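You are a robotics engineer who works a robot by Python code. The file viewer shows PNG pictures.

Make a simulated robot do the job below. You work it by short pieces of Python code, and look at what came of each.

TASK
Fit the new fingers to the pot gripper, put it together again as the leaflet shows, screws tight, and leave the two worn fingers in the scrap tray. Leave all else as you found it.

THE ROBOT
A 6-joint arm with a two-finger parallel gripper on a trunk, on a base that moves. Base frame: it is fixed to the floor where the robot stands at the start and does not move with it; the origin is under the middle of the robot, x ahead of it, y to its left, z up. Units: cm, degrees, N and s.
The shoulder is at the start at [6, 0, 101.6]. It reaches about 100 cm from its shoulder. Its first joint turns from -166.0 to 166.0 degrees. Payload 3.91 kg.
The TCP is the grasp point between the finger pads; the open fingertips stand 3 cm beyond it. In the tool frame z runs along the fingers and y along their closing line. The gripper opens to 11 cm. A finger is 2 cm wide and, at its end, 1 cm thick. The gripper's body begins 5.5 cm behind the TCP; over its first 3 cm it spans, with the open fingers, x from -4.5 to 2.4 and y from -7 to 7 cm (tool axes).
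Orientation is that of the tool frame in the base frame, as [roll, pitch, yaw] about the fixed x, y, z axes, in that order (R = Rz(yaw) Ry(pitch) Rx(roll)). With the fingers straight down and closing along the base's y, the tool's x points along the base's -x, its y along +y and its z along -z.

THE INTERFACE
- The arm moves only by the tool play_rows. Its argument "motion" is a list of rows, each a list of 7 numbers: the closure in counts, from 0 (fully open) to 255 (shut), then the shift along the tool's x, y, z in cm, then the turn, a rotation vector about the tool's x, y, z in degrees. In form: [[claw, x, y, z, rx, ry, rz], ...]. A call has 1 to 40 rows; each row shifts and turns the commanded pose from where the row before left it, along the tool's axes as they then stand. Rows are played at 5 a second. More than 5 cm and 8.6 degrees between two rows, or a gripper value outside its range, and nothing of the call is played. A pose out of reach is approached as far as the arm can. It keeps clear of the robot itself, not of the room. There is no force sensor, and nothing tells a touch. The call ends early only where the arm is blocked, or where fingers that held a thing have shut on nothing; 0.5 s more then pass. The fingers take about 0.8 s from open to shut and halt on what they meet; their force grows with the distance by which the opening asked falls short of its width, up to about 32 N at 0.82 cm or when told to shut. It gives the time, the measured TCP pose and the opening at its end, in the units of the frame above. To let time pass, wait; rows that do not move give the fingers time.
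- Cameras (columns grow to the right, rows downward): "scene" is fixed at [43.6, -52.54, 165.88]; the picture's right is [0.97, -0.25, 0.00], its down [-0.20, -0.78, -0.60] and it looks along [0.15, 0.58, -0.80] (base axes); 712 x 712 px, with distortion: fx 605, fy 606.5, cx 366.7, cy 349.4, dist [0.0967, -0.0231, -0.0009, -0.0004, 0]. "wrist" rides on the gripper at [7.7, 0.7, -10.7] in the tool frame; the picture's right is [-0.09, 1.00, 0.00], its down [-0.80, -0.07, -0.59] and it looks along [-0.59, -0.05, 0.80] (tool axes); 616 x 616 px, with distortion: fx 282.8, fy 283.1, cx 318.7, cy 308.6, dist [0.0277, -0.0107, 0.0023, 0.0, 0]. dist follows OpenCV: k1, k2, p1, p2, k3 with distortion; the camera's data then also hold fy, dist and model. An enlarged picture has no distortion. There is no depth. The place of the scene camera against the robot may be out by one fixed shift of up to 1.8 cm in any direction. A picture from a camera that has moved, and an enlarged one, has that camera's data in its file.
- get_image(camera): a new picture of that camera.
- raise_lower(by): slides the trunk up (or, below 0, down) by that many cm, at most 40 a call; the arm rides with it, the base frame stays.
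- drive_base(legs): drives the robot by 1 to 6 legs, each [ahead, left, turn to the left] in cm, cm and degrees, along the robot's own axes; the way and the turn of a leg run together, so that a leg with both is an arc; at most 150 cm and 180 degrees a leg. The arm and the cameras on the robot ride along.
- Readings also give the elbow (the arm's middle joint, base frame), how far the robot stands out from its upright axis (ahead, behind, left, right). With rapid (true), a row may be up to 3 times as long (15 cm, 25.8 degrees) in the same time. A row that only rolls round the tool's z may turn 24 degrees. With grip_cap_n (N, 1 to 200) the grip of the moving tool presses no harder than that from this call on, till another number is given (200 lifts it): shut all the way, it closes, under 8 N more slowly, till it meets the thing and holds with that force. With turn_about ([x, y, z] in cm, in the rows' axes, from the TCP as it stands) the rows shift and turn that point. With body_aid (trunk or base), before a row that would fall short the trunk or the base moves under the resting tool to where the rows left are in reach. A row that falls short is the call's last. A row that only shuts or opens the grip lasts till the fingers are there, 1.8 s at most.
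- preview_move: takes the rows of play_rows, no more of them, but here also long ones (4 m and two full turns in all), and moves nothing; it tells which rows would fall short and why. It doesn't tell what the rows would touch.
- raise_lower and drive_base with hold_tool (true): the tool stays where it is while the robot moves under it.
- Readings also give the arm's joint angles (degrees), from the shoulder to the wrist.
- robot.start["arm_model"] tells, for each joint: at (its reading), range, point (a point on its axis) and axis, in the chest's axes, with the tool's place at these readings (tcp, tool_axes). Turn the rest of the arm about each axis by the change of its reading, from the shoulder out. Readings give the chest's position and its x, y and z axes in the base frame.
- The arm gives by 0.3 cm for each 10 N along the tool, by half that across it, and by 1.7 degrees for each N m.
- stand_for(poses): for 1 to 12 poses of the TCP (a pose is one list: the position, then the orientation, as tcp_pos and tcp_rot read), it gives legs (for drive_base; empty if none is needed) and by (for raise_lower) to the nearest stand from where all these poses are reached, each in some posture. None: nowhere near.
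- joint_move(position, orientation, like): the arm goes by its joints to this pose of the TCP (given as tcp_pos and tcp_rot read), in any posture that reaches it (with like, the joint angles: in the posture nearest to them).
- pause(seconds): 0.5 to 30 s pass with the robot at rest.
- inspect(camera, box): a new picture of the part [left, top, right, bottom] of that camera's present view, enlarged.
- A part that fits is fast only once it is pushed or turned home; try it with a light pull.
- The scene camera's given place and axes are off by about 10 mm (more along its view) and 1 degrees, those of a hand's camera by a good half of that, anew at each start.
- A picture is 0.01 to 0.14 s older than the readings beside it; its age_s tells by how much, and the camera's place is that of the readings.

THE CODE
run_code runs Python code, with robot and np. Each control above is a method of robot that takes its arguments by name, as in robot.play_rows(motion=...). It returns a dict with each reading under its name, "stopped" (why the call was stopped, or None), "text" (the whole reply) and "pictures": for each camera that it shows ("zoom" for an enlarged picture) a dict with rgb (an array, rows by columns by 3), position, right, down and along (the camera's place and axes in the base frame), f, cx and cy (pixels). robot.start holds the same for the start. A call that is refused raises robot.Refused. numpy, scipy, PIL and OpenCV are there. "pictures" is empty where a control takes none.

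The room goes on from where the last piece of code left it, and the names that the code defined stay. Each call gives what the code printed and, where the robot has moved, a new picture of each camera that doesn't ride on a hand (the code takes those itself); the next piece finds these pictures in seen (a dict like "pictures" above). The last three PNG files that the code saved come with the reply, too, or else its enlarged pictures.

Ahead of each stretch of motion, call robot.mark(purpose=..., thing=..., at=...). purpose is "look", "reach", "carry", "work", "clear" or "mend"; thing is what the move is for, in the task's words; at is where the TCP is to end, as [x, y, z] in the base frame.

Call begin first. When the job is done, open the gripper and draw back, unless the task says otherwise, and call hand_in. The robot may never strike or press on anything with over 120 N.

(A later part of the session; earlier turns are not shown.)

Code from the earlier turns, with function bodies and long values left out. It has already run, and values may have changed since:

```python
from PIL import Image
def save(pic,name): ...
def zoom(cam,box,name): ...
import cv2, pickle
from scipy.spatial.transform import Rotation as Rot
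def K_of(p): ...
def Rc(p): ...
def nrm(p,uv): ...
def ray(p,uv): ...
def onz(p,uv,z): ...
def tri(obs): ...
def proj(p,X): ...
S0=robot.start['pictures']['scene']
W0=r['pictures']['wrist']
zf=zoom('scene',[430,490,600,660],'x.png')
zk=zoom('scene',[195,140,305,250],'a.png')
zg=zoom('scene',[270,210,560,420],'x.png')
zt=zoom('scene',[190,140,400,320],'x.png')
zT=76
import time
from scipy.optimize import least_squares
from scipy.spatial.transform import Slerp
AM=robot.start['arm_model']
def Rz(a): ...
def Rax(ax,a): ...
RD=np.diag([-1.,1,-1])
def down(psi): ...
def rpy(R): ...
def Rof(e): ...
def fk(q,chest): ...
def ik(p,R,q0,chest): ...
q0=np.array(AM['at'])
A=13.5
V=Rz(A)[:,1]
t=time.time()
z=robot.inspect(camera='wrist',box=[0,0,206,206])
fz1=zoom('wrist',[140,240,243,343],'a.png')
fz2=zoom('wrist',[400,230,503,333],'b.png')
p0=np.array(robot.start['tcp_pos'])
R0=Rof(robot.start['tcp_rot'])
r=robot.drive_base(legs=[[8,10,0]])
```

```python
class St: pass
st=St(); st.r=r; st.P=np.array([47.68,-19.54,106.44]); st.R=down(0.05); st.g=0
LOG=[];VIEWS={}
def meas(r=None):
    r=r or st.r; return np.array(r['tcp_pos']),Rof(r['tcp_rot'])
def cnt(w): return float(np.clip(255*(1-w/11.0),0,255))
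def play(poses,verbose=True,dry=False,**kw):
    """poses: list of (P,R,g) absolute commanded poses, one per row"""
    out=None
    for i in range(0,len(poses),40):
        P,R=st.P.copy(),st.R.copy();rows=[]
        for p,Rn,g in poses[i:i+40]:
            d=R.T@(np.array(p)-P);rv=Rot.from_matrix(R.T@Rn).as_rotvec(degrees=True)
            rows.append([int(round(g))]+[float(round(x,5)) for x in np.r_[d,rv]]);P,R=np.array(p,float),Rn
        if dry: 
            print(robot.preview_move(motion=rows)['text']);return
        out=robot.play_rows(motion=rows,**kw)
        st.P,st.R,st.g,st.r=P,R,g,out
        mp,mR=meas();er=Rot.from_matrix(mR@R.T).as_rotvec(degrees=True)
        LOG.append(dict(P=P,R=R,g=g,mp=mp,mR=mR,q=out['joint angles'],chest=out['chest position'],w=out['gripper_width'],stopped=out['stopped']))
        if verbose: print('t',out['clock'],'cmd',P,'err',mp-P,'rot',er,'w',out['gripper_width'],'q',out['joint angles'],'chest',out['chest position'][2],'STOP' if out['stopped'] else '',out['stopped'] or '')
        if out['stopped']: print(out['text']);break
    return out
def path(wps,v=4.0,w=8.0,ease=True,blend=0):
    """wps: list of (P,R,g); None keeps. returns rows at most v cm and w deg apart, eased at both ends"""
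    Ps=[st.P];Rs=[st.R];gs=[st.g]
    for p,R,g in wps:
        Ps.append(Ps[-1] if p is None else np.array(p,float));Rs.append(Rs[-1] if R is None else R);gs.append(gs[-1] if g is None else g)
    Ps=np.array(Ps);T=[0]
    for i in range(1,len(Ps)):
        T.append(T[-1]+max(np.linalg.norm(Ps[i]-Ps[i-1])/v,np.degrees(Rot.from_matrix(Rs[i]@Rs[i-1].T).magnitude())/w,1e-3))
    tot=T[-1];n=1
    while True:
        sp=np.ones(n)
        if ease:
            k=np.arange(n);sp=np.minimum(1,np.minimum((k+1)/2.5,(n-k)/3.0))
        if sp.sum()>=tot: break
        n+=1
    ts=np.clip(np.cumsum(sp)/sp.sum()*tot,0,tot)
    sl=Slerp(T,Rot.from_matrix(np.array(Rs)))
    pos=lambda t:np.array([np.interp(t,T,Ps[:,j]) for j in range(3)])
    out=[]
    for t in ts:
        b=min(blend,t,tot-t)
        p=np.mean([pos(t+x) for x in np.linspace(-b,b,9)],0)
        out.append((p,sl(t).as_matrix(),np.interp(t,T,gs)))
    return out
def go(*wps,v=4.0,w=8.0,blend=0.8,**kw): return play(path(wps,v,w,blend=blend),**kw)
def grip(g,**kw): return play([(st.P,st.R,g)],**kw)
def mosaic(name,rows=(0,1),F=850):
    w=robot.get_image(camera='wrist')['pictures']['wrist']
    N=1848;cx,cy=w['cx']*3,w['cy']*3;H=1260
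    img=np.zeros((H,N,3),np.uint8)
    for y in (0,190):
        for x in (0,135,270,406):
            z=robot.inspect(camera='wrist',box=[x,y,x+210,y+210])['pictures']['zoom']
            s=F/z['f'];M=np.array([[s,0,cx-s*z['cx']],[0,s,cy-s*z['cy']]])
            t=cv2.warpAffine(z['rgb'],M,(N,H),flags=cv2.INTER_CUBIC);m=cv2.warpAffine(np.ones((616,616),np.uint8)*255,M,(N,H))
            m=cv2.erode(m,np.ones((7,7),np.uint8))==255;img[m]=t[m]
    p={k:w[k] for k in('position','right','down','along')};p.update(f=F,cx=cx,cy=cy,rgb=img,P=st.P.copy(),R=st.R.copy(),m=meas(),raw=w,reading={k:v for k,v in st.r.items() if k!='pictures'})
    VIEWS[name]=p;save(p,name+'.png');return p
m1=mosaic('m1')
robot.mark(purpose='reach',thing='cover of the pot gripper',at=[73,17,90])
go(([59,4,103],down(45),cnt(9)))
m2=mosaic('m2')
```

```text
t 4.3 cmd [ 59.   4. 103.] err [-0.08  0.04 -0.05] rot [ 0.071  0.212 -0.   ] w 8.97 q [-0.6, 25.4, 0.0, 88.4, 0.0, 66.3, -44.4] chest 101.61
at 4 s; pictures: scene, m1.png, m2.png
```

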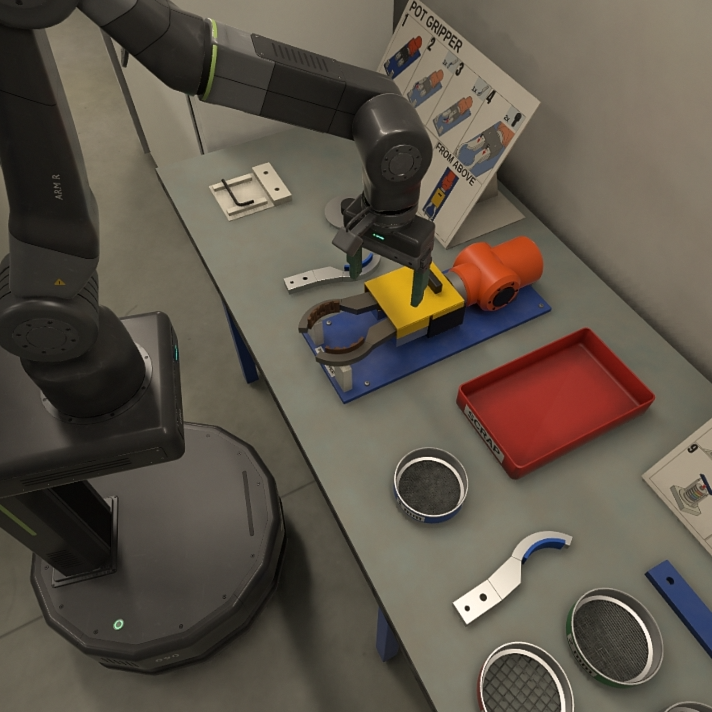

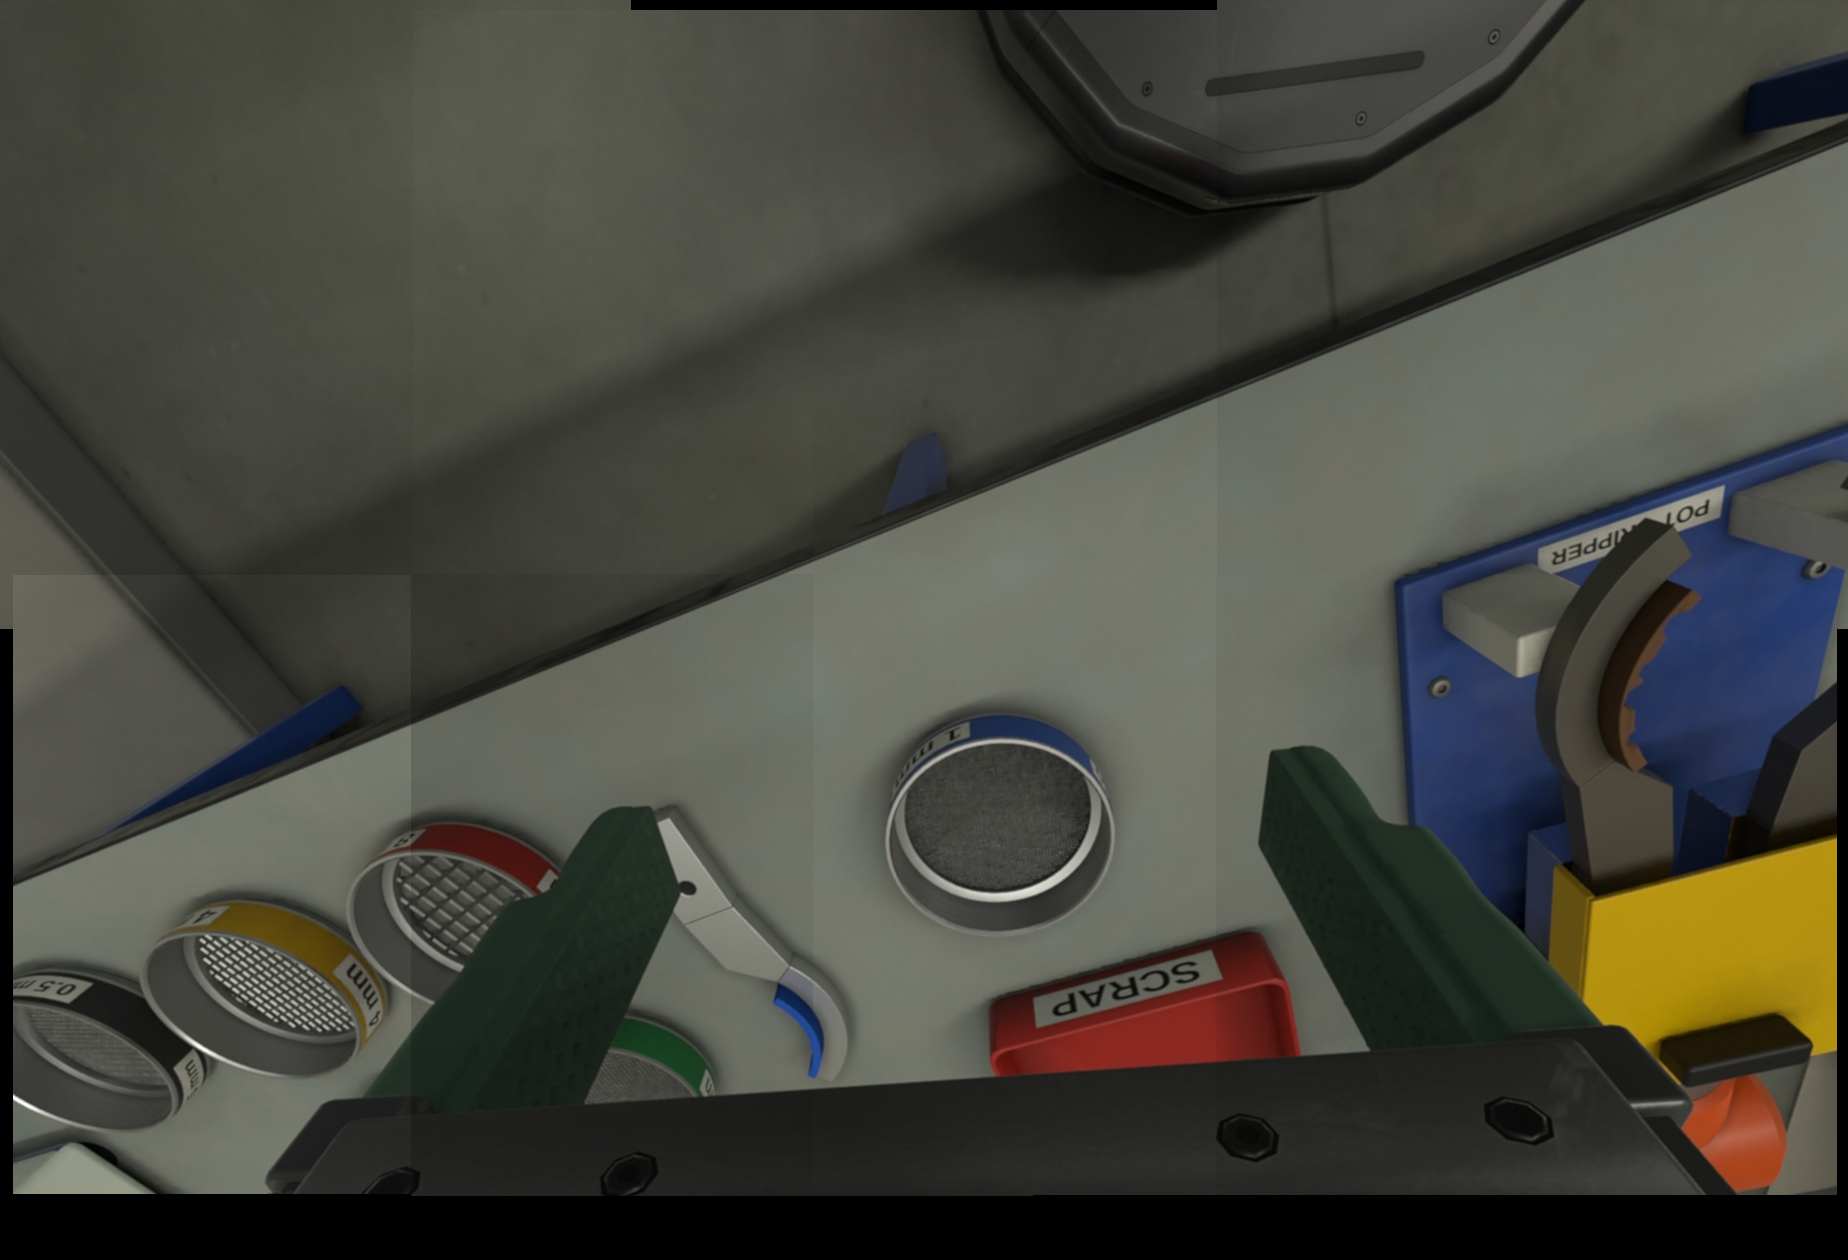

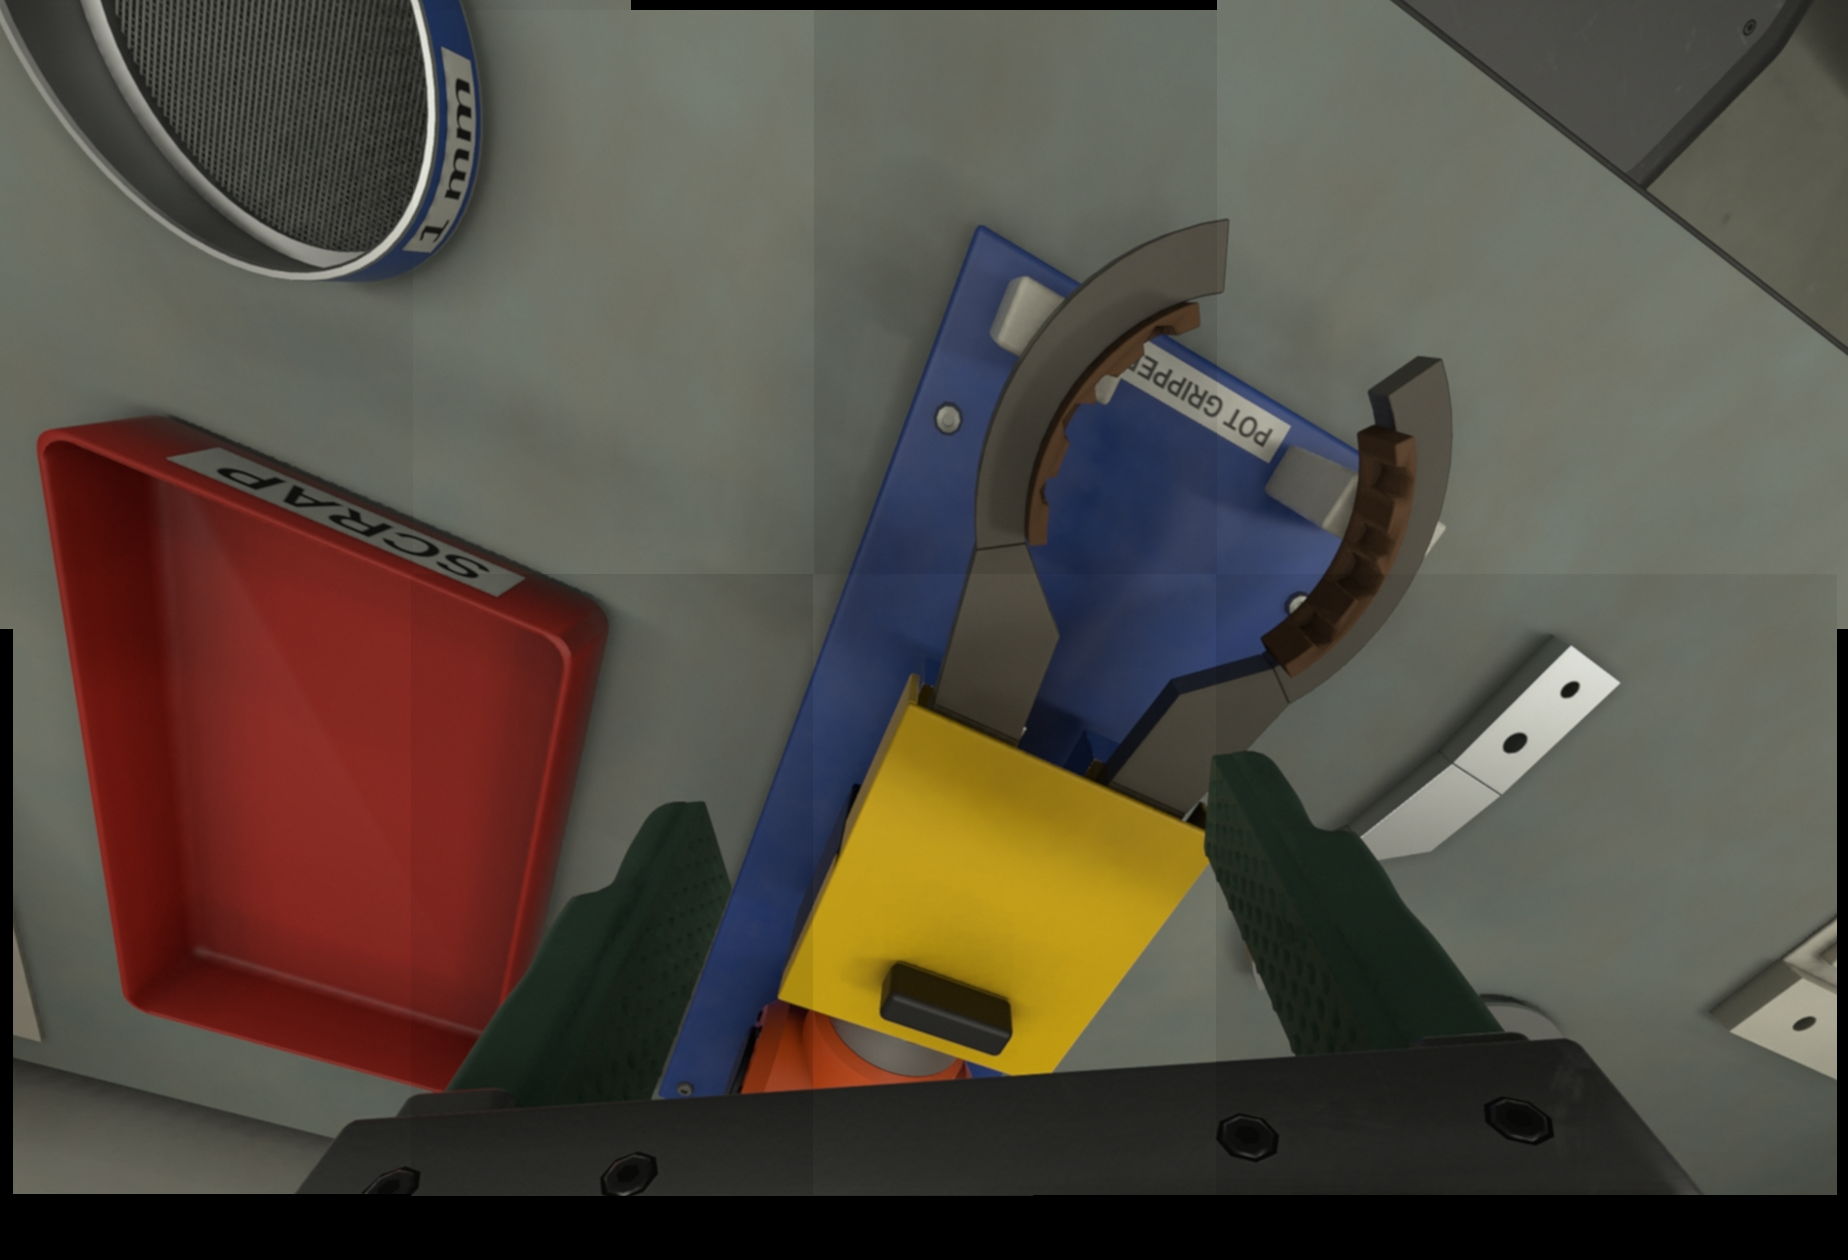

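```python
print('boltFR',tri([(m1,(1441,688)),(m2,(948,419))]))
print('label c',tri([(m1,(1724,486)),(m2,(1291,427))]))
print('cover FR',tri([(m1,(1594,900)),(m2,(912,704))]))
print('oldR tip',tri([(m1,(1692,553)),(m2,(1224,292))]))
print('oldR elbow',tri([(m1,(1673,787)),(m2,(1059,636))]))
print('oldR j',tri([(m1,(1580,786)),(m2,(977,549))]))
print('scrap label',tri([(m1,(1033,996)),(m2,(214,447))]),tri([(m1,(1222,977)),(m2,(498,597))]))
print('handle',tri([(m1,(1684,1080)),(m2,(882,1015))]),tri([(m1,(1810,1050)),(m2,(1000,1052))]))
zs2=zoom('scene',[285,245,475,435],'a.png')
```

```text
boltFR (array([55.449,  0.948, 80.947]), [0.099, 0.099])
label c (array([48.26 ,  9.947, 80.735]), [0.053, 0.053])
cover FR (array([61.047,  4.265, 89.637]), [0.092, 0.092])
oldR tip (array([48.544,  3.996, 87.957]), [0.088, 0.088])
oldR elbow (array([57.076,  6.65 , 88.149]), [0.088, 0.088])
oldR j (array([56.802,  3.208, 88.042]), [0.112, 0.112])
scrap label (array([ 71.919, -17.506,  80.881]), [0.214, 0.214]) (array([69.388, -7.748, 83.152]), [0.122, 0.122])
handle (array([70.17 , 10.24 , 91.233]), [0.156, 0.156]) (array([68.749, 14.688, 91.289]), [0.231, 0.231])
at 4 s; pictures: a.png
```

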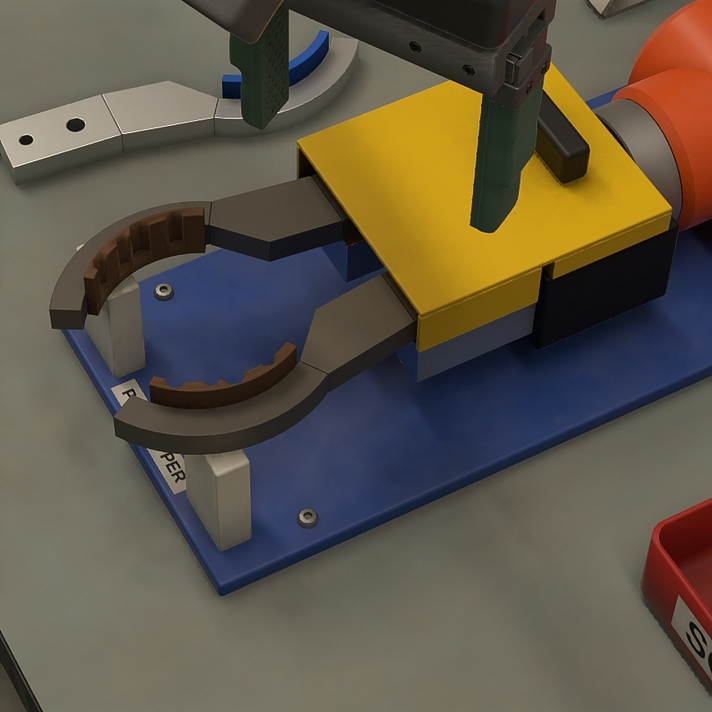

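```python
robot.mark(purpose='reach',thing='cover of the pot gripper',at=[69.2,12.4,93])
go(([68.6,11.8,99.5],down(104),cnt(5)))
m3=mosaic('m3')
```

```text
t 6.9 cmd [68.6 11.8 99.5] err [-0.2   0.01  0.02] rot [ 0.024 -0.097 -0.1  ] w 5.17 q [-8.8, 38.2, 0.0, 74.3, -0.1, 67.4, -95.1] chest 101.61
at 7 s; pictures: scene, m3.png
```

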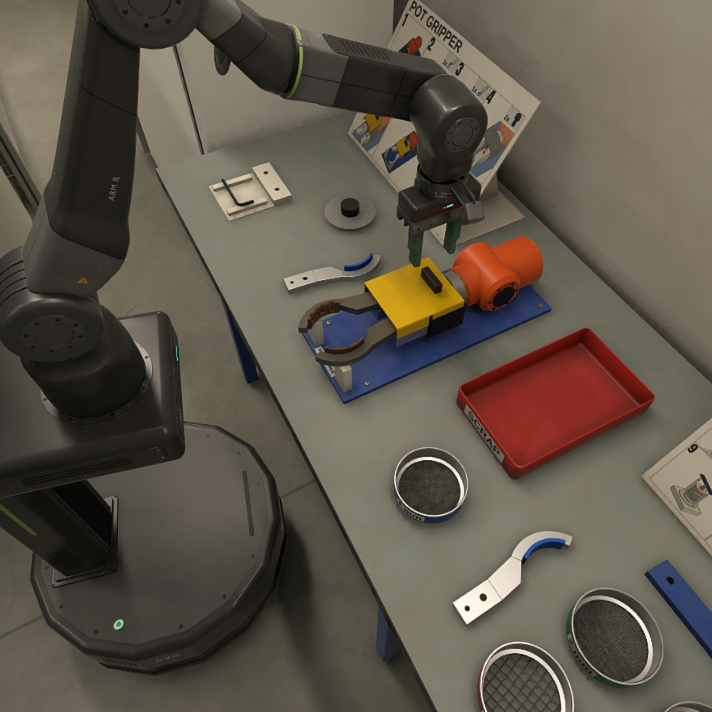

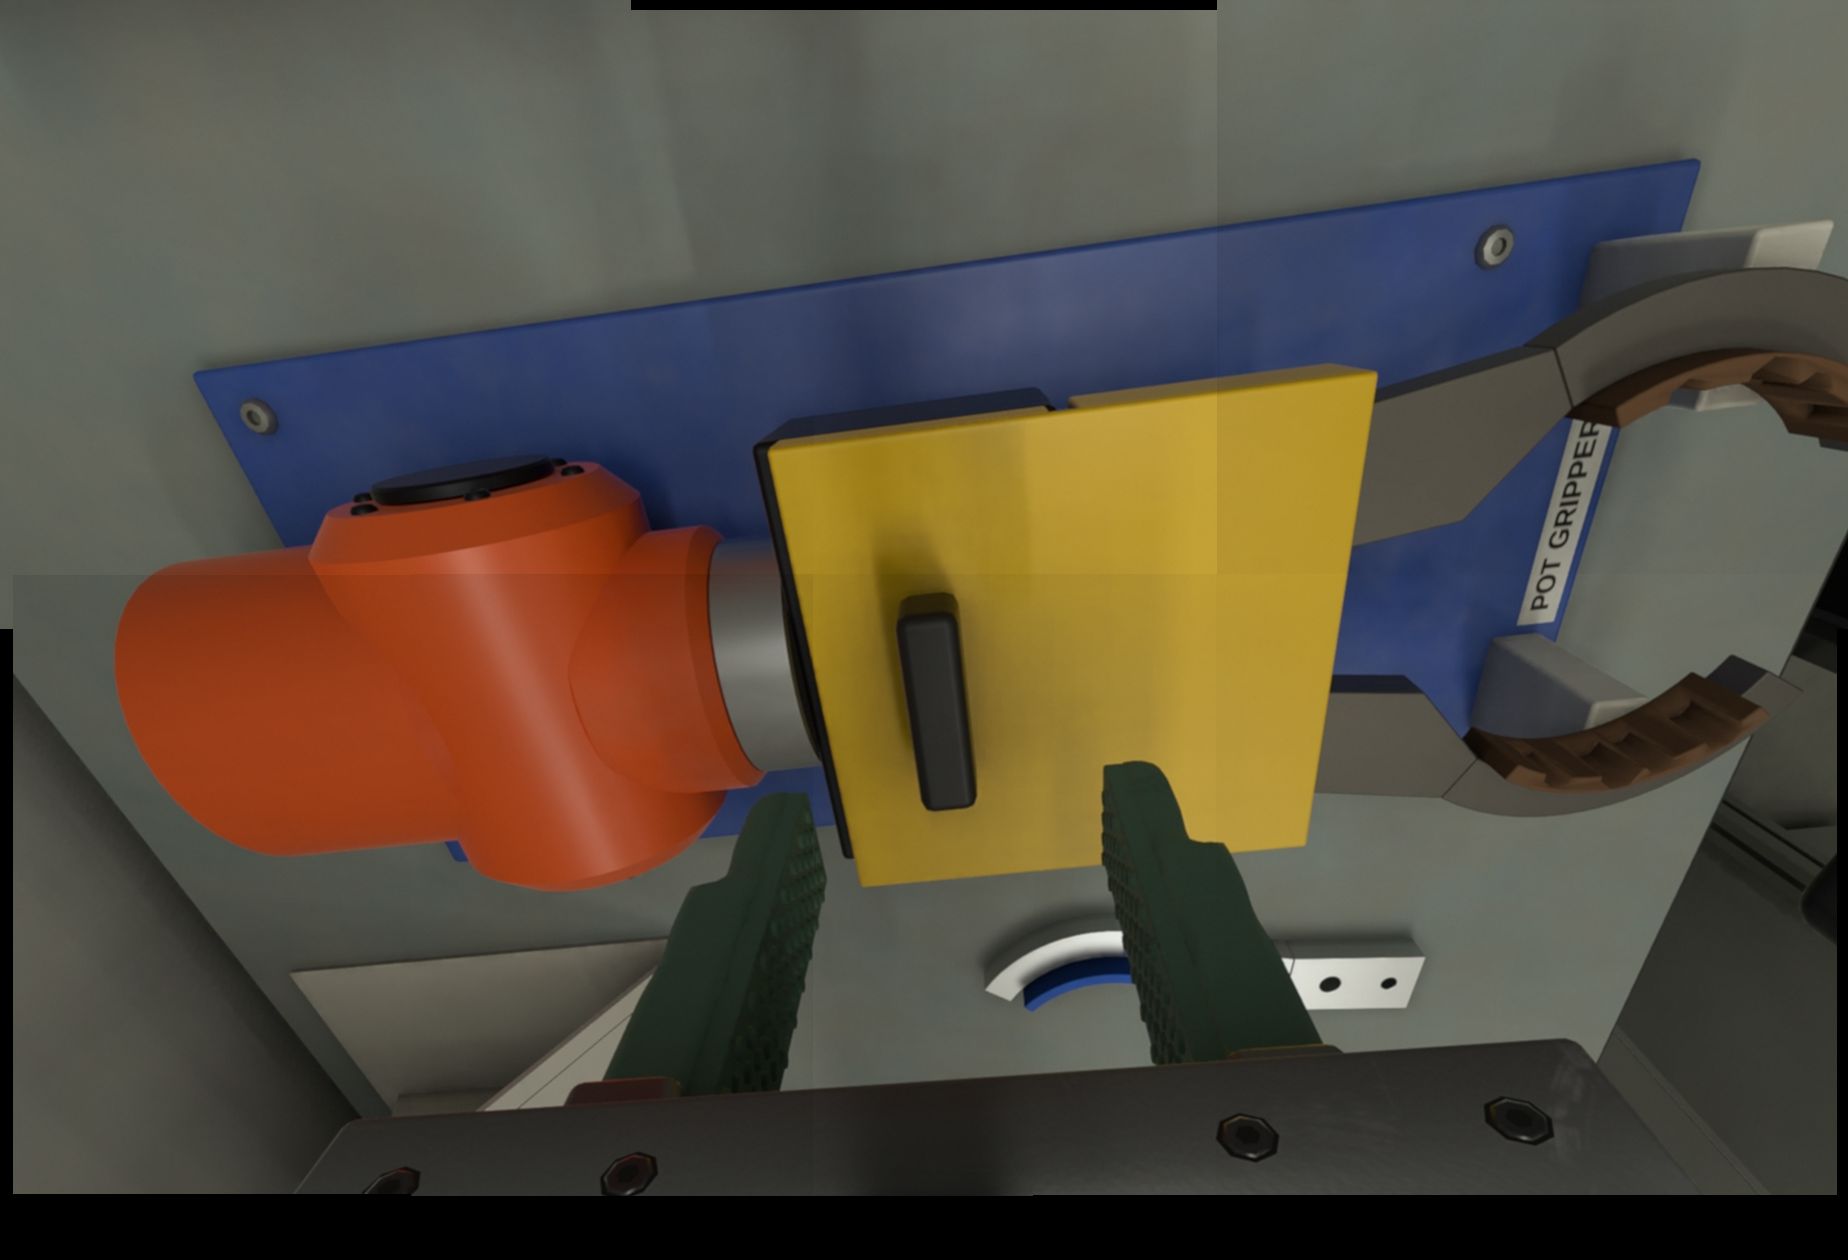

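```python
from PIL import ImageDraw
VIEWS.update(zs2=zs2,zg=zg,zt=zt,zf=zf,zk=zk)
OBS={
'boltFR':dict(m1=(1442,689),m2=(948,417.5),m3=(1498,246),zs2=(308,516)),
'boltFL':dict(m1=(1820,569),zs2=(164,290)),
'boltBR':dict(m2=(684,1090),m3=(253,417),zg=(667.5,332)),
'lab1':dict(m1=(1724,486),m2=(1291,427),m3=(1553,622)),
'lab2':dict(m1=(1721,517),m2=(1270,462),m3=(1517,625)),
'covFR':dict(m1=(1593,900),m2=(912,704),m3=(1377,374),zs2=(419,316),zg=(313,390)),
'covFL':dict(m3=(1305,845),zs2=(298,144),zg=(233,274)),
'covBR':dict(m2=(779,998),m3=(768,450),zs2=(671,209),zg=(478,321)),
'covBL':dict(m3=(863,886),zg=(391,213)),
'oRtip':dict(m1=(1692,553),m2=(1224,292),zs2=(131,397)),
'oRelb':dict(m1=(1673,787),m2=(1059,636),m3=(1462,520),zs2=(316,309)),
'oRj':dict(m1=(1580,786),m2=(977,549),m3=(1555,348),zs2=(328,374)),
'oLelb':dict(m2=(1179,693),m3=(1424,693),zs2=(270,240)),
'oLj':dict(m2=(1289,702),m3=(1443,797),zs2=(211,201)),
'Asmall':dict(m2=(1570,690),m3=(1388.5,983),zt=(343,530)),
'Abig':dict(m2=(1515,743),m3=(1330,984),zt=(388,516)),
'Ac1':dict(m2=(1571,646),m3=(1424,957),zt=(333,555)),
'Ac2':dict(m2=(1620,683),m3=(1406,1007),zt=(315,517)),
'Bbig':dict(m1=(687,888),zf=(223,452)),
'Bc1':dict(m1=(733,907),zf=(244,378)),
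'hole2':dict(m2=(1804,1023),zk=(528,315)),
}
def montage(items,name,rad=16,sc=6,cols=8):
    S=2*rad*sc;rows=(len(items)+cols-1)//cols
    im=Image.new('RGB',(cols*S,rows*S));d=ImageDraw.Draw(im)
    for i,(lab,p,uv) in enumerate(items):
        M=np.array([[sc,0,S/2-sc*uv[0]],[0,sc,S/2-sc*uv[1]]],float)
        t=cv2.warpAffine(p['rgb'],M,(S,S),flags=cv2.INTER_CUBIC).astype(float);t=(255*(t/max(t.max(),1))**0.7).astype(np.uint8)
        x,y=(i%cols)*S,(i//cols)*S;im.paste(Image.fromarray(t),(x,y))
        d.line([x+S/2-5,y+S/2,x+S/2+5,y+S/2],fill='red');d.line([x+S/2,y+S/2-5,x+S/2,y+S/2+5],fill='red');d.text((x+2,y+2),lab,fill='cyan')
    im.save(name)
montage([(n+' '+v,VIEWS[v],uv) for n in OBS for v,uv in OBS[n].items() if v[0]=='m'],'a.png')
for v in('m1','m2','m3'):
    p=VIEWS[v];print(p['R'].T@(p['position']-p['P']),p['m'][1].T@(p['position']-p['m'][0]),Rot.from_matrix(p['R'].T@Rc(p)).as_rotvec(degrees=True),Rot.from_matrix(p['m'][1].T@Rc(p)).as_rotvec(degrees=True))
```

```text
[  7.87    0.567 -10.61 ] [  7.858   0.512 -10.615] [-27.598 -30.058  91.673] [-27.596 -30.226  91.67 ]
[  7.778   0.75  -10.75 ] [  7.769   0.702 -10.784] [-27.553 -29.938  91.541] [-27.485 -30.169  91.459]
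[  7.609   0.774 -10.7  ] [  7.668   0.55  -10.681] [-27.509 -29.996  91.685] [-27.604 -29.887  91.622]
at 7 s; pictures: a.png
```

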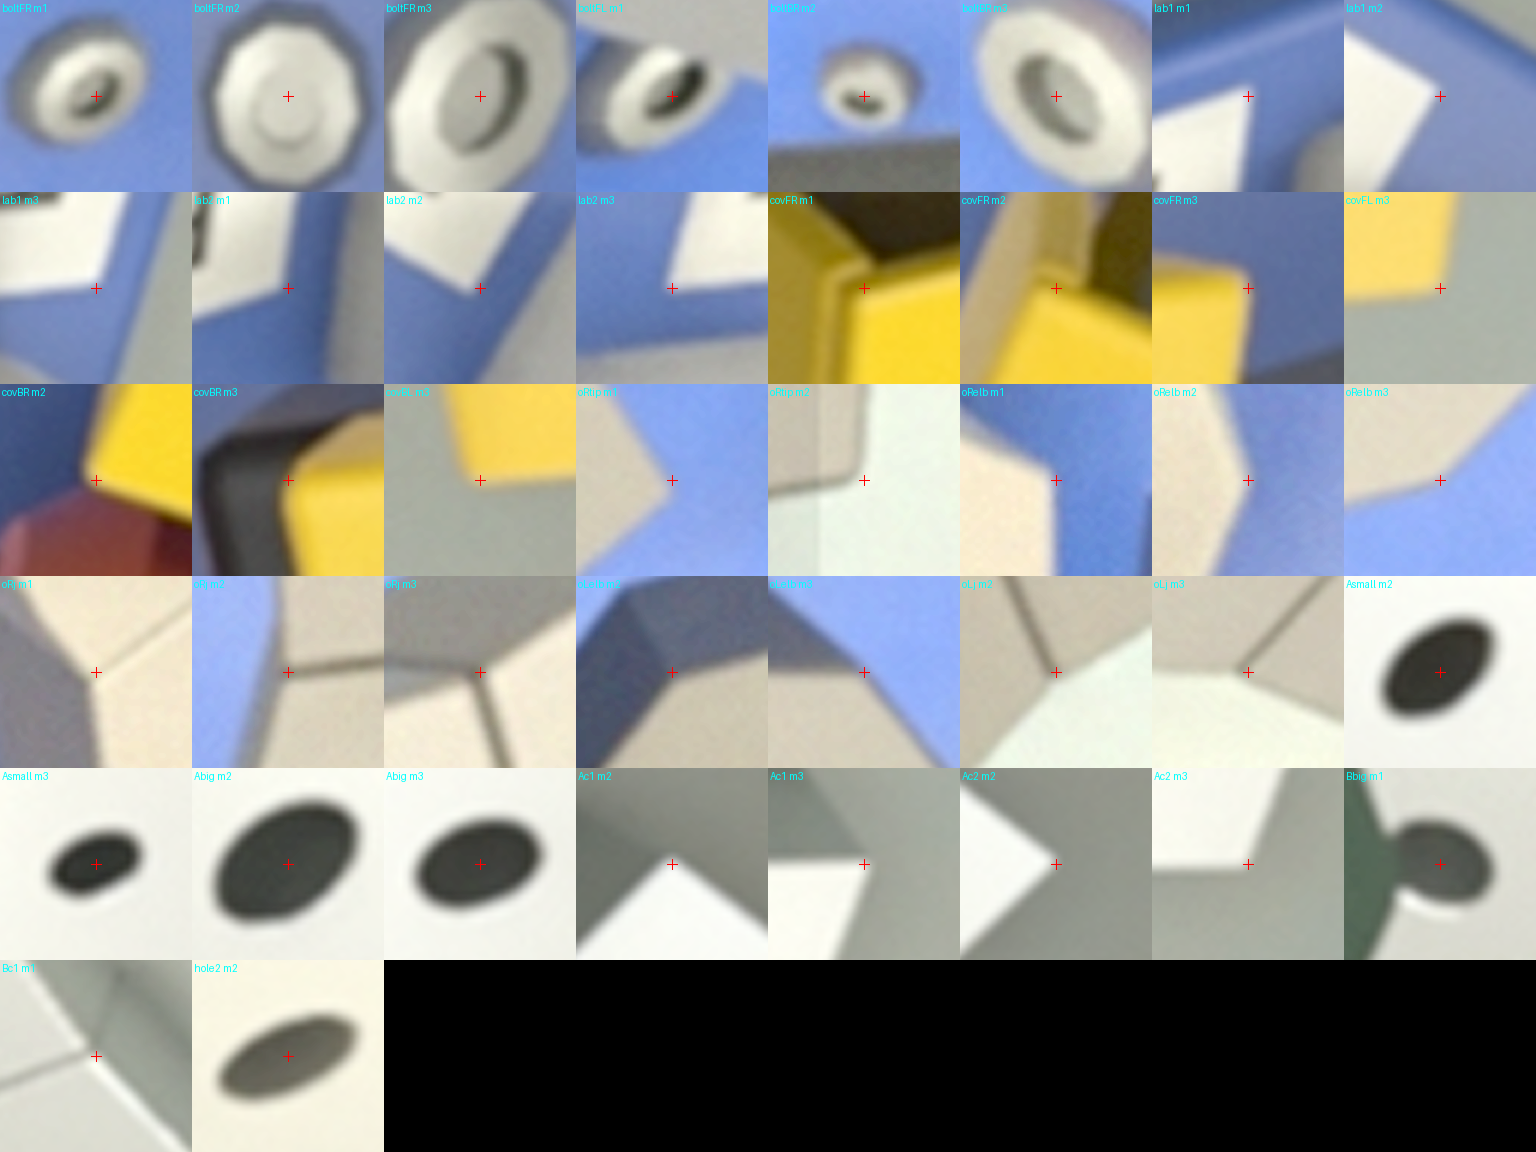

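```python
HT0=np.array([7.72,0.68,-10.68]);HR0=Rot.from_rotvec([-27.55,-30.02,91.62],degrees=True).as_matrix()
cal=St();cal.t=HT0.copy();cal.R=HR0.copy();cal.st=np.array(S0['position']);cal.sR=Rot.from_matrix(Rc(S0)).as_matrix();cal.dev={}
SR0=cal.sR.copy()
VIEWS['fz1']=fz1;VIEWS['fz2']=fz2
TIPS=[('fz1',(458,171),1,-1,10.98),('fz1',(518,345),-1,-1,10.98),('fz2',(144,120),1,1,10.98),('fz2',(119,306),-1,1,10.98),
('m2',(705,801),1,-1,8.97),('m2',(731,886),-1,-1,8.97),('m2',(1212,756),1,1,8.97),('m2',(1204,851),-1,1,8.97),
('m3',(807,793),1,-1,5.1),('m3',(1104,765),1,1,5.1)]
def rv(x): return Rot.from_rotvec(x,degrees=True).as_matrix()
def pin(p,C,R,X):
    c=(X-C)@R;return np.array([p['f']*c[0]/c[2]+p['cx'],p['f']*c[1]/c[2]+p['cy']])
def cam(v):
    p=dict(VIEWS[v]) if isinstance(v,str) else dict(v)
    if 'P' in p:
        d=cal.dev.get(p.get('key',v if isinstance(v,str) else None),np.zeros(6));R=rv(d[3:])@p['R'];C=p['P']+d[:3]+R@cal.t;R=R@cal.R
    else: C,R=cal.st,cal.sR
    p.update(position=C,right=R[:,0],down=R[:,1],along=R[:,2]);return p
def toolcam(v):
    p=dict(VIEWS[v]) if isinstance(v,str) else dict(v)
    p.update(position=cal.t,right=cal.R[:,0],down=cal.R[:,1],along=cal.R[:,2]);return p
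PTS={}
def BA(sp=0.03,sr=0.06,tipw=1/3.,show=True):
    names=[n for n in OBS if len(OBS[n])>1];kf=lambda v:VIEWS[v].get('key',v)
    vs=sorted({kf(v) for n in names for v in OBS[n] if 'P' in VIEWS[v]})
    X0=np.array([tri([(cam(v),uv) for v,uv in OBS[n].items()])[0] for n in names]);nv=len(vs)
    allv=sorted({v for n in names for v in OBS[n]})
    def f(x,lab=None):
        ht=HT0+x[:3];hR=HR0@rv(x[3:6]);sC=S0['position']+x[6:9];sR=SR0@rv(x[9:12]);D=x[14:14+6*nv].reshape(-1,6);X=x[14+6*nv:].reshape(-1,3)
        res=[x[:3]/.5,x[3:6]/.6,x[6:9]/1.5,x[9:12]/1.,x[12:14]/.08,(D/np.array([sp]*3+[sr]*3)).ravel()];cs={}
        for v in allv:
            p=VIEWS[v]
            if 'P' in p: d=D[vs.index(kf(v))];R=rv(d[3:])@p['R'];cs[v]=(p['P']+d[:3]+R@ht,R@hR)
            else: cs[v]=(sC,sR)
        for n,Xi in zip(names,X):
            for v,uv in OBS[n].items():
                e=pin(VIEWS[v],*cs[v],Xi)-uv;res.append(e/(1.0 if VIEWS[v]['f']<1000 else 1.3))
                if lab is not None: lab.append((n,v,e))
        for v,uv,sx,sy,w in TIPS:
            e=(pin(VIEWS[v],ht,hR,np.array([sx*(1+x[12]),sy*w/2,3+x[13]]))-uv)*850/VIEWS[v]['f'];res.append(e*tipw)
            if lab is not None: lab.append(('tip',v,e))
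        return np.concatenate(res)
    s=least_squares(f,np.r_[np.zeros(14+6*nv),X0.ravel()],loss='soft_l1',f_scale=2);x=s.x
    sd=np.sqrt(np.diag(np.linalg.inv(s.jac.T@s.jac)))
    cal.t=HT0+x[:3];cal.R=HR0@rv(x[3:6]);cal.st=S0['position']+x[6:9];cal.sR=SR0@rv(x[9:12]);cal.dev=dict(zip(vs,x[14:14+6*nv].reshape(-1,6)))
    PTS.update(dict(zip(names,x[14+6*nv:].reshape(-1,3))));lab=[];f(x,lab)
    print('hand',x[:6],'sd',sd[:6]);print('scene',x[6:12],'tip',x[12:14]);print('rms',np.sqrt(np.mean([e@e for _,_,e in lab])),[(n,v,e.round(1).tolist()) for n,v,e in lab if np.linalg.norm(e)>2.2])
    for v in vs: print(v,cal.dev[v])
    if show:
        for n in names: print(n,PTS[n])
BA(tipw=1e-3,show=False);BA()
```

```text
hand [-0.03   0.125 -0.124  0.02  -0.406  0.404] sd [0.083 0.088 0.485 0.102 0.175 0.151]
scene [-1.087  0.983 -1.198 -0.632 -0.243 -0.73 ] tip [-0. -0.]
rms 3.3599617072775416 [('covFL', 'zs2', [-0.6, -3.2]), ('tip', 'fz1', [-3.6, -7.2]), ('tip', 'fz1', [-1.7, -3.3]), ('tip', 'fz2', [-7.8, -7.7]), ('tip', 'fz2', [-7.4, -2.0]), ('tip', 'm2', [-3.0, -7.4]), ('tip', 'm2', [-8.0, -8.1]), ('tip', 'm2', [-7.7, -5.0]), ('tip', 'm3', [0.4, -9.0]), ('tip', 'm3', [-11.3, -7.0])]
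m1 [ 0.003 -0.003 -0.001 -0.009 -0.002  0.006]
m2 [-0.006  0.004 -0.008  0.     0.011  0.031]
m3 [ 0.003 -0.001  0.009  0.004  0.001 -0.045]
hand [-0.019  0.024  0.076 -0.004 -0.342  0.391] sd [0.038 0.042 0.093 0.101 0.122 0.11 ]
scene [-1.012  0.749 -1.278 -0.596 -0.29  -0.75 ] tip [-0.053 -0.005]
rms 1.1707727928523062 [('covFL', 'zs2', [-0.6, -3.3]), ('tip', 'm2', [0.6, 2.5]), ('tip', 'm3', [4.1, -1.4]), ('tip', 'm3', [-4.9, 0.7])]
m1 [ 0.01  -0.009 -0.002 -0.014 -0.009 -0.008]
m2 [-0.017  0.027 -0.005  0.014  0.022  0.035]
m3 [ 0.007 -0.017  0.007 -0.003 -0.005 -0.036]
boltFR [55.621  0.885 81.088]
boltFL [51.989 14.709 81.196]
boltBR [90.     9.906 80.867]
lab1 [48.562  9.873 80.889]
lab2 [49.676 10.171 80.899]
covFR [61.197  4.1   89.702]
covFL [58.455 14.757 89.809]
covBR [73.328  7.23  89.736]
covBL [70.454 17.766 90.009]
oRtip [48.794  3.991 88.01 ]
oRelb [57.303  6.552 88.197]
oRj [56.985  3.102 88.158]
oLelb [56.228 10.655 88.21 ]
oLj [54.237 13.498 88.205]
Asmall [47.239 25.54  81.228]
Abig [49.786 25.966 81.231]
Ac1 [46.363 23.911 81.223]
Ac2 [45.882 26.716 81.312]
Bbig [ 62.536 -34.746  81.227]
Bc1 [ 63.972 -32.762  81.134]
hole2 [48.491 51.785 81.396]
at 7 s; pictures: none, as the robot has not moved
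```

```python
A=14.6;U=Rz(A)[:,0];V=Rz(A)[:,1]
def uvz(X): return Rz(A).T@np.array(X)
def xyz(u,v,z): return Rz(A)@np.array([u,v,z],float)
def T(**kw): 
    X,e=tri([(cam(v),uv) for v,uv in kw.items()]);return uvz(X),e
def O(v,uv,z): return uvz(onz(cam(v),uv,z))
for n in PTS: print(n,uvz(PTS[n]))
print(T(m2=(881,1016),m3=(898,616),m1=(1684,1084)))
print(T(m2=(1001,1054),m3=(924,811),m1=(1812,1048)))
for uv in[(897,613),(957,609),(977,805),(924,811)]: print(O('m3',uv,91.5))
for uv in[(899,596),(956,591)]: print(O('m3',uv,89.75))
for uv in[(900,961),(1012,1001)]: print(O('m2',uv,89.75))
```

```text
boltFR [ 54.048 -13.164  81.088]
boltFL [54.018  1.129 81.196]
boltBR [ 89.59  -13.101  80.867]
lab1 [49.482 -2.687 80.889]
lab2 [50.636 -2.679 80.899]
covFR [ 60.254 -11.458  89.702]
covFL [60.287 -0.454 89.809]
covBR [ 72.783 -11.488  89.736]
covBL [72.657 -0.567 90.009]
oRtip [48.224 -8.437 88.01 ]
oRelb [57.104 -8.104 88.197]
oRj [ 55.927 -11.362  88.158]
oLelb [57.098 -3.862 88.21 ]
oLj [55.888 -0.609 88.205]
Asmall [52.151 12.808 81.228]
Abig [54.724 12.578 81.231]
Ac1 [50.893 11.453 81.223]
Ac2 [51.135 14.288 81.312]
Bbig [ 51.758 -49.387  81.227]
Bc1 [ 53.648 -47.829  81.134]
hole2 [59.979 37.889 81.396]
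(array([70.4  , -8.251, 91.563]), [0.064, 0.066, 0.032])
(array([70.495, -3.309, 91.194]), [0.18, 0.075, 0.222])
[70.411 -8.365 91.5  ]
[69.126 -8.308 91.5  ]
[69.148 -3.582 91.5  ]
[70.467 -3.559 91.5  ]
[70.48 -8.25 89.75]
[69.157 -8.216 89.75 ]
[69.29  -8.064 89.75 ]
[69.307 -3.542 89.75 ]
at 7 s; pictures: none, as the robot has not moved
```

```python
COV=xyz(69.8,-6.0,93.0)
robot.mark(purpose='reach',thing='cover of the pot gripper',at=COV.tolist())
go((COV+[0,0,2.8],down(A+90),cnt(3.5)),(COV,None,None),v=2.5)
grip(255)
robot.mark(purpose='carry',thing='cover of the pot gripper',at=xyz(55,25,86).tolist())
go((COV+[0,0,1.5],None,None),v=0.6)
z=zoom('wrist',[170,120,480,400],'a.png');z=zoom('scene',[350,230,490,370],'b.png')
```

```text
t 8.4 cmd [69.059 11.788 93.   ] err [-0.019  0.022 -0.03 ] rot [-0.05   0.194 -0.2  ] w 3.47 q [-8.7, 43.7, 0.0, 76.8, -0.2, 59.6, -95.7] chest 101.66  
t 9.1 cmd [69.059 11.788 93.   ] err [-0.189 -0.098  0.03 ] rot [-0.025  0.097 -0.2  ] w 1.34 q [-8.6, 43.6, 0.0, 76.8, -0.1, 59.6, -95.8] chest 101.66  
t 10.5 cmd [69.059 11.788 94.5  ] err [-0.029  0.032 -0.03 ] rot [-0.05   0.194 -0.2  ] w 1.34 q [-8.7, 42.5, 0.0, 76.2, -0.2, 61.4, -95.6] chest 101.66
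at 11 s; pictures: scene, a.png, b.png
```

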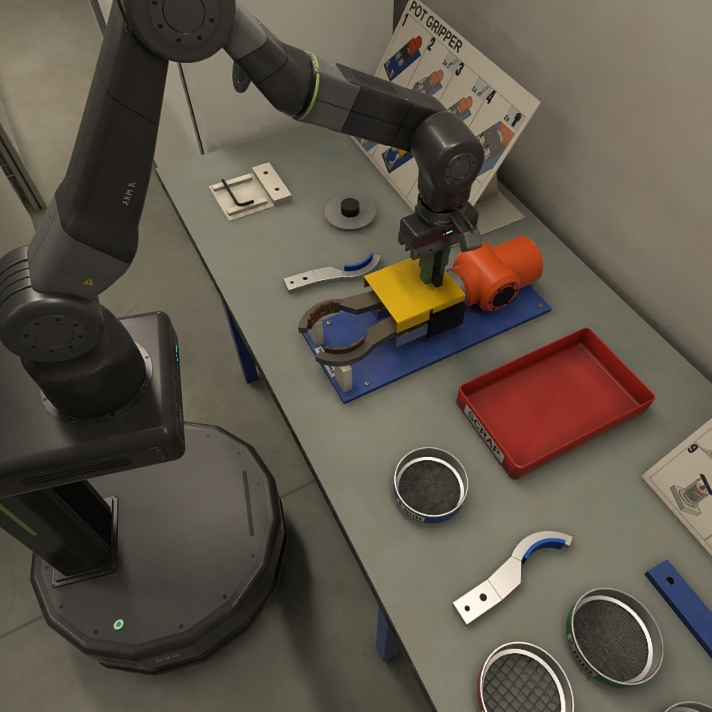

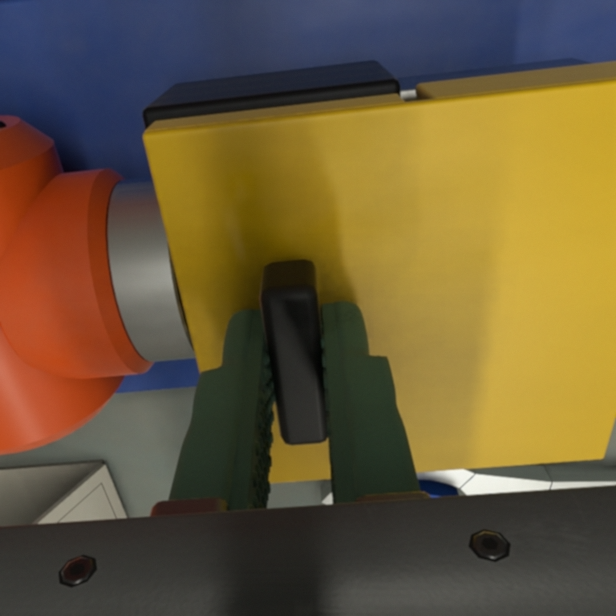

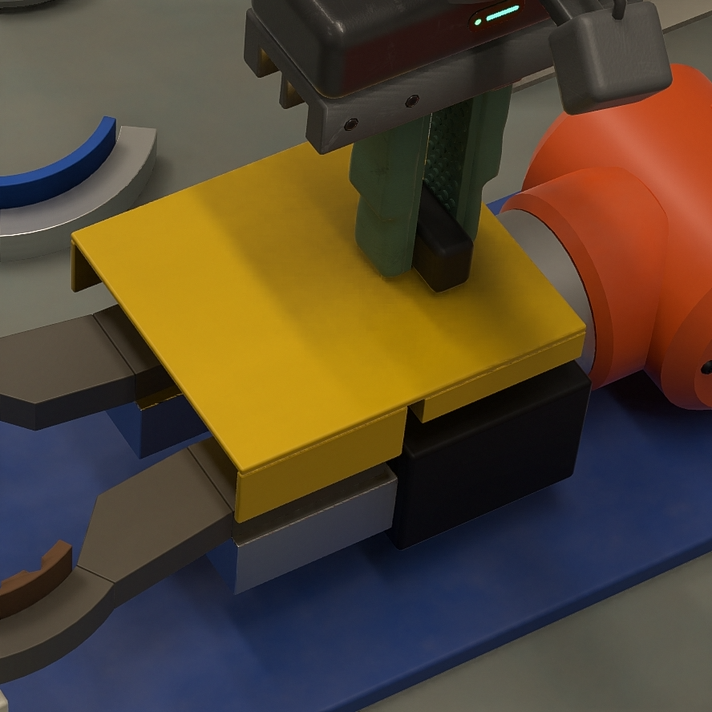

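```python
def wz(box,name,key=None,show=None):
    z=robot.inspect(camera='wrist',box=[float(b) for b in box])['pictures']['zoom'];z.update(P=st.P.copy(),R=st.R.copy(),key=key or name);VIEWS[name]=z;save(z,(show or name)+'.png');return z
def sz(box,name):
    z=zoom('scene',[float(b) for b in box],name+'.png');VIEWS[name]=z;return z
VIEWS['sc1']=z
def onplane(p,uv,n,X0):
    o,d=ray(p,uv);return o+d*((np.array(X0)-o)@n)/(d@n)
for uv in[(240,472),(235,521),(408,407),(403,453),(424,420),(585,328),(581,356),(590,374),(395,474),(392,524),(236,594),(240,545)]:
    print(uv,uvz(onplane(cam('sc1'),uv,V,xyz(0,-11.5,0))))
m4=mosaic('m4')
for n,p,uv,h in [('key long end',zk,(180,256),1.5),('key bend',zk,(280,420),1.5),('key short end',zk,(378,393),1.5),('holder FR',zk,(221,523),0),('holder BR',zk,(627,388),0),
 ('hole1',zk,(457,211),1.6),('hole2',zk,(528,315),1.6),('lid',zt,(541,262),3),('lid front',zt,(455,292),1),('fA tip',zt,(620,435),1.2),('leaf bl',S0,(349,133),0),('leaf br',S0,(446,248),0),('table corner',S0,(157,168),0),
 ('tray1',S0,(460,385),4),('tray2',S0,(586,328),4),('tray3',S0,(655,397),4),('tray4',S0,(516,470),4),('sieve',S0,(430,481),3)]:
    print(n,O(p,uv,80+h))
```

```text
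(240, 472) [ 60.152 -11.5    91.356]
(235, 521) [ 60.095 -11.5    88.961]
(408, 407) [ 66.166 -11.5    91.057]
(403, 453) [ 66.217 -11.5    88.765]
(424, 420) [ 66.859 -11.5    90.034]
(585, 328) [ 72.687 -11.5    91.278]
(581, 356) [ 72.757 -11.5    89.893]
(590, 374) [ 73.291 -11.5    88.718]
(395, 474) [ 66.015 -11.5    87.821]
(392, 524) [ 66.168 -11.5    85.127]
(236, 594) [ 60.328 -11.5    85.   ]
(240, 545) [ 60.344 -11.5    87.581]
key long end [51.071 45.787 81.5  ]
key bend [51.058 36.739 81.5  ]
key short end [54.258 36.493 81.5  ]
holder FR [48.098 34.83  80.   ]
holder BR [61.913 34.729 80.   ]
hole1 [59.905 43.583 81.6  ]
hole2 [59.902 37.648 81.6  ]
lid [70.688 25.385 83.   ]
lid front [65.935 27.502 81.   ]
fA tip [68.87  12.146 81.2  ]
leaf bl [82.988 49.81  80.   ]
leaf br [82.929  7.971 80.   ]
table corner [40.365 57.434 80.   ]
tray1 [ 65.927 -22.053  84.   ]
tray2 [ 90.74  -22.343  84.   ]
tray3 [ 91.011 -37.733  84.   ]
tray4 [ 65.008 -37.85   84.   ]
sieve [ 53.556 -33.24   83.   ]
at 11 s; pictures: m4.png
```

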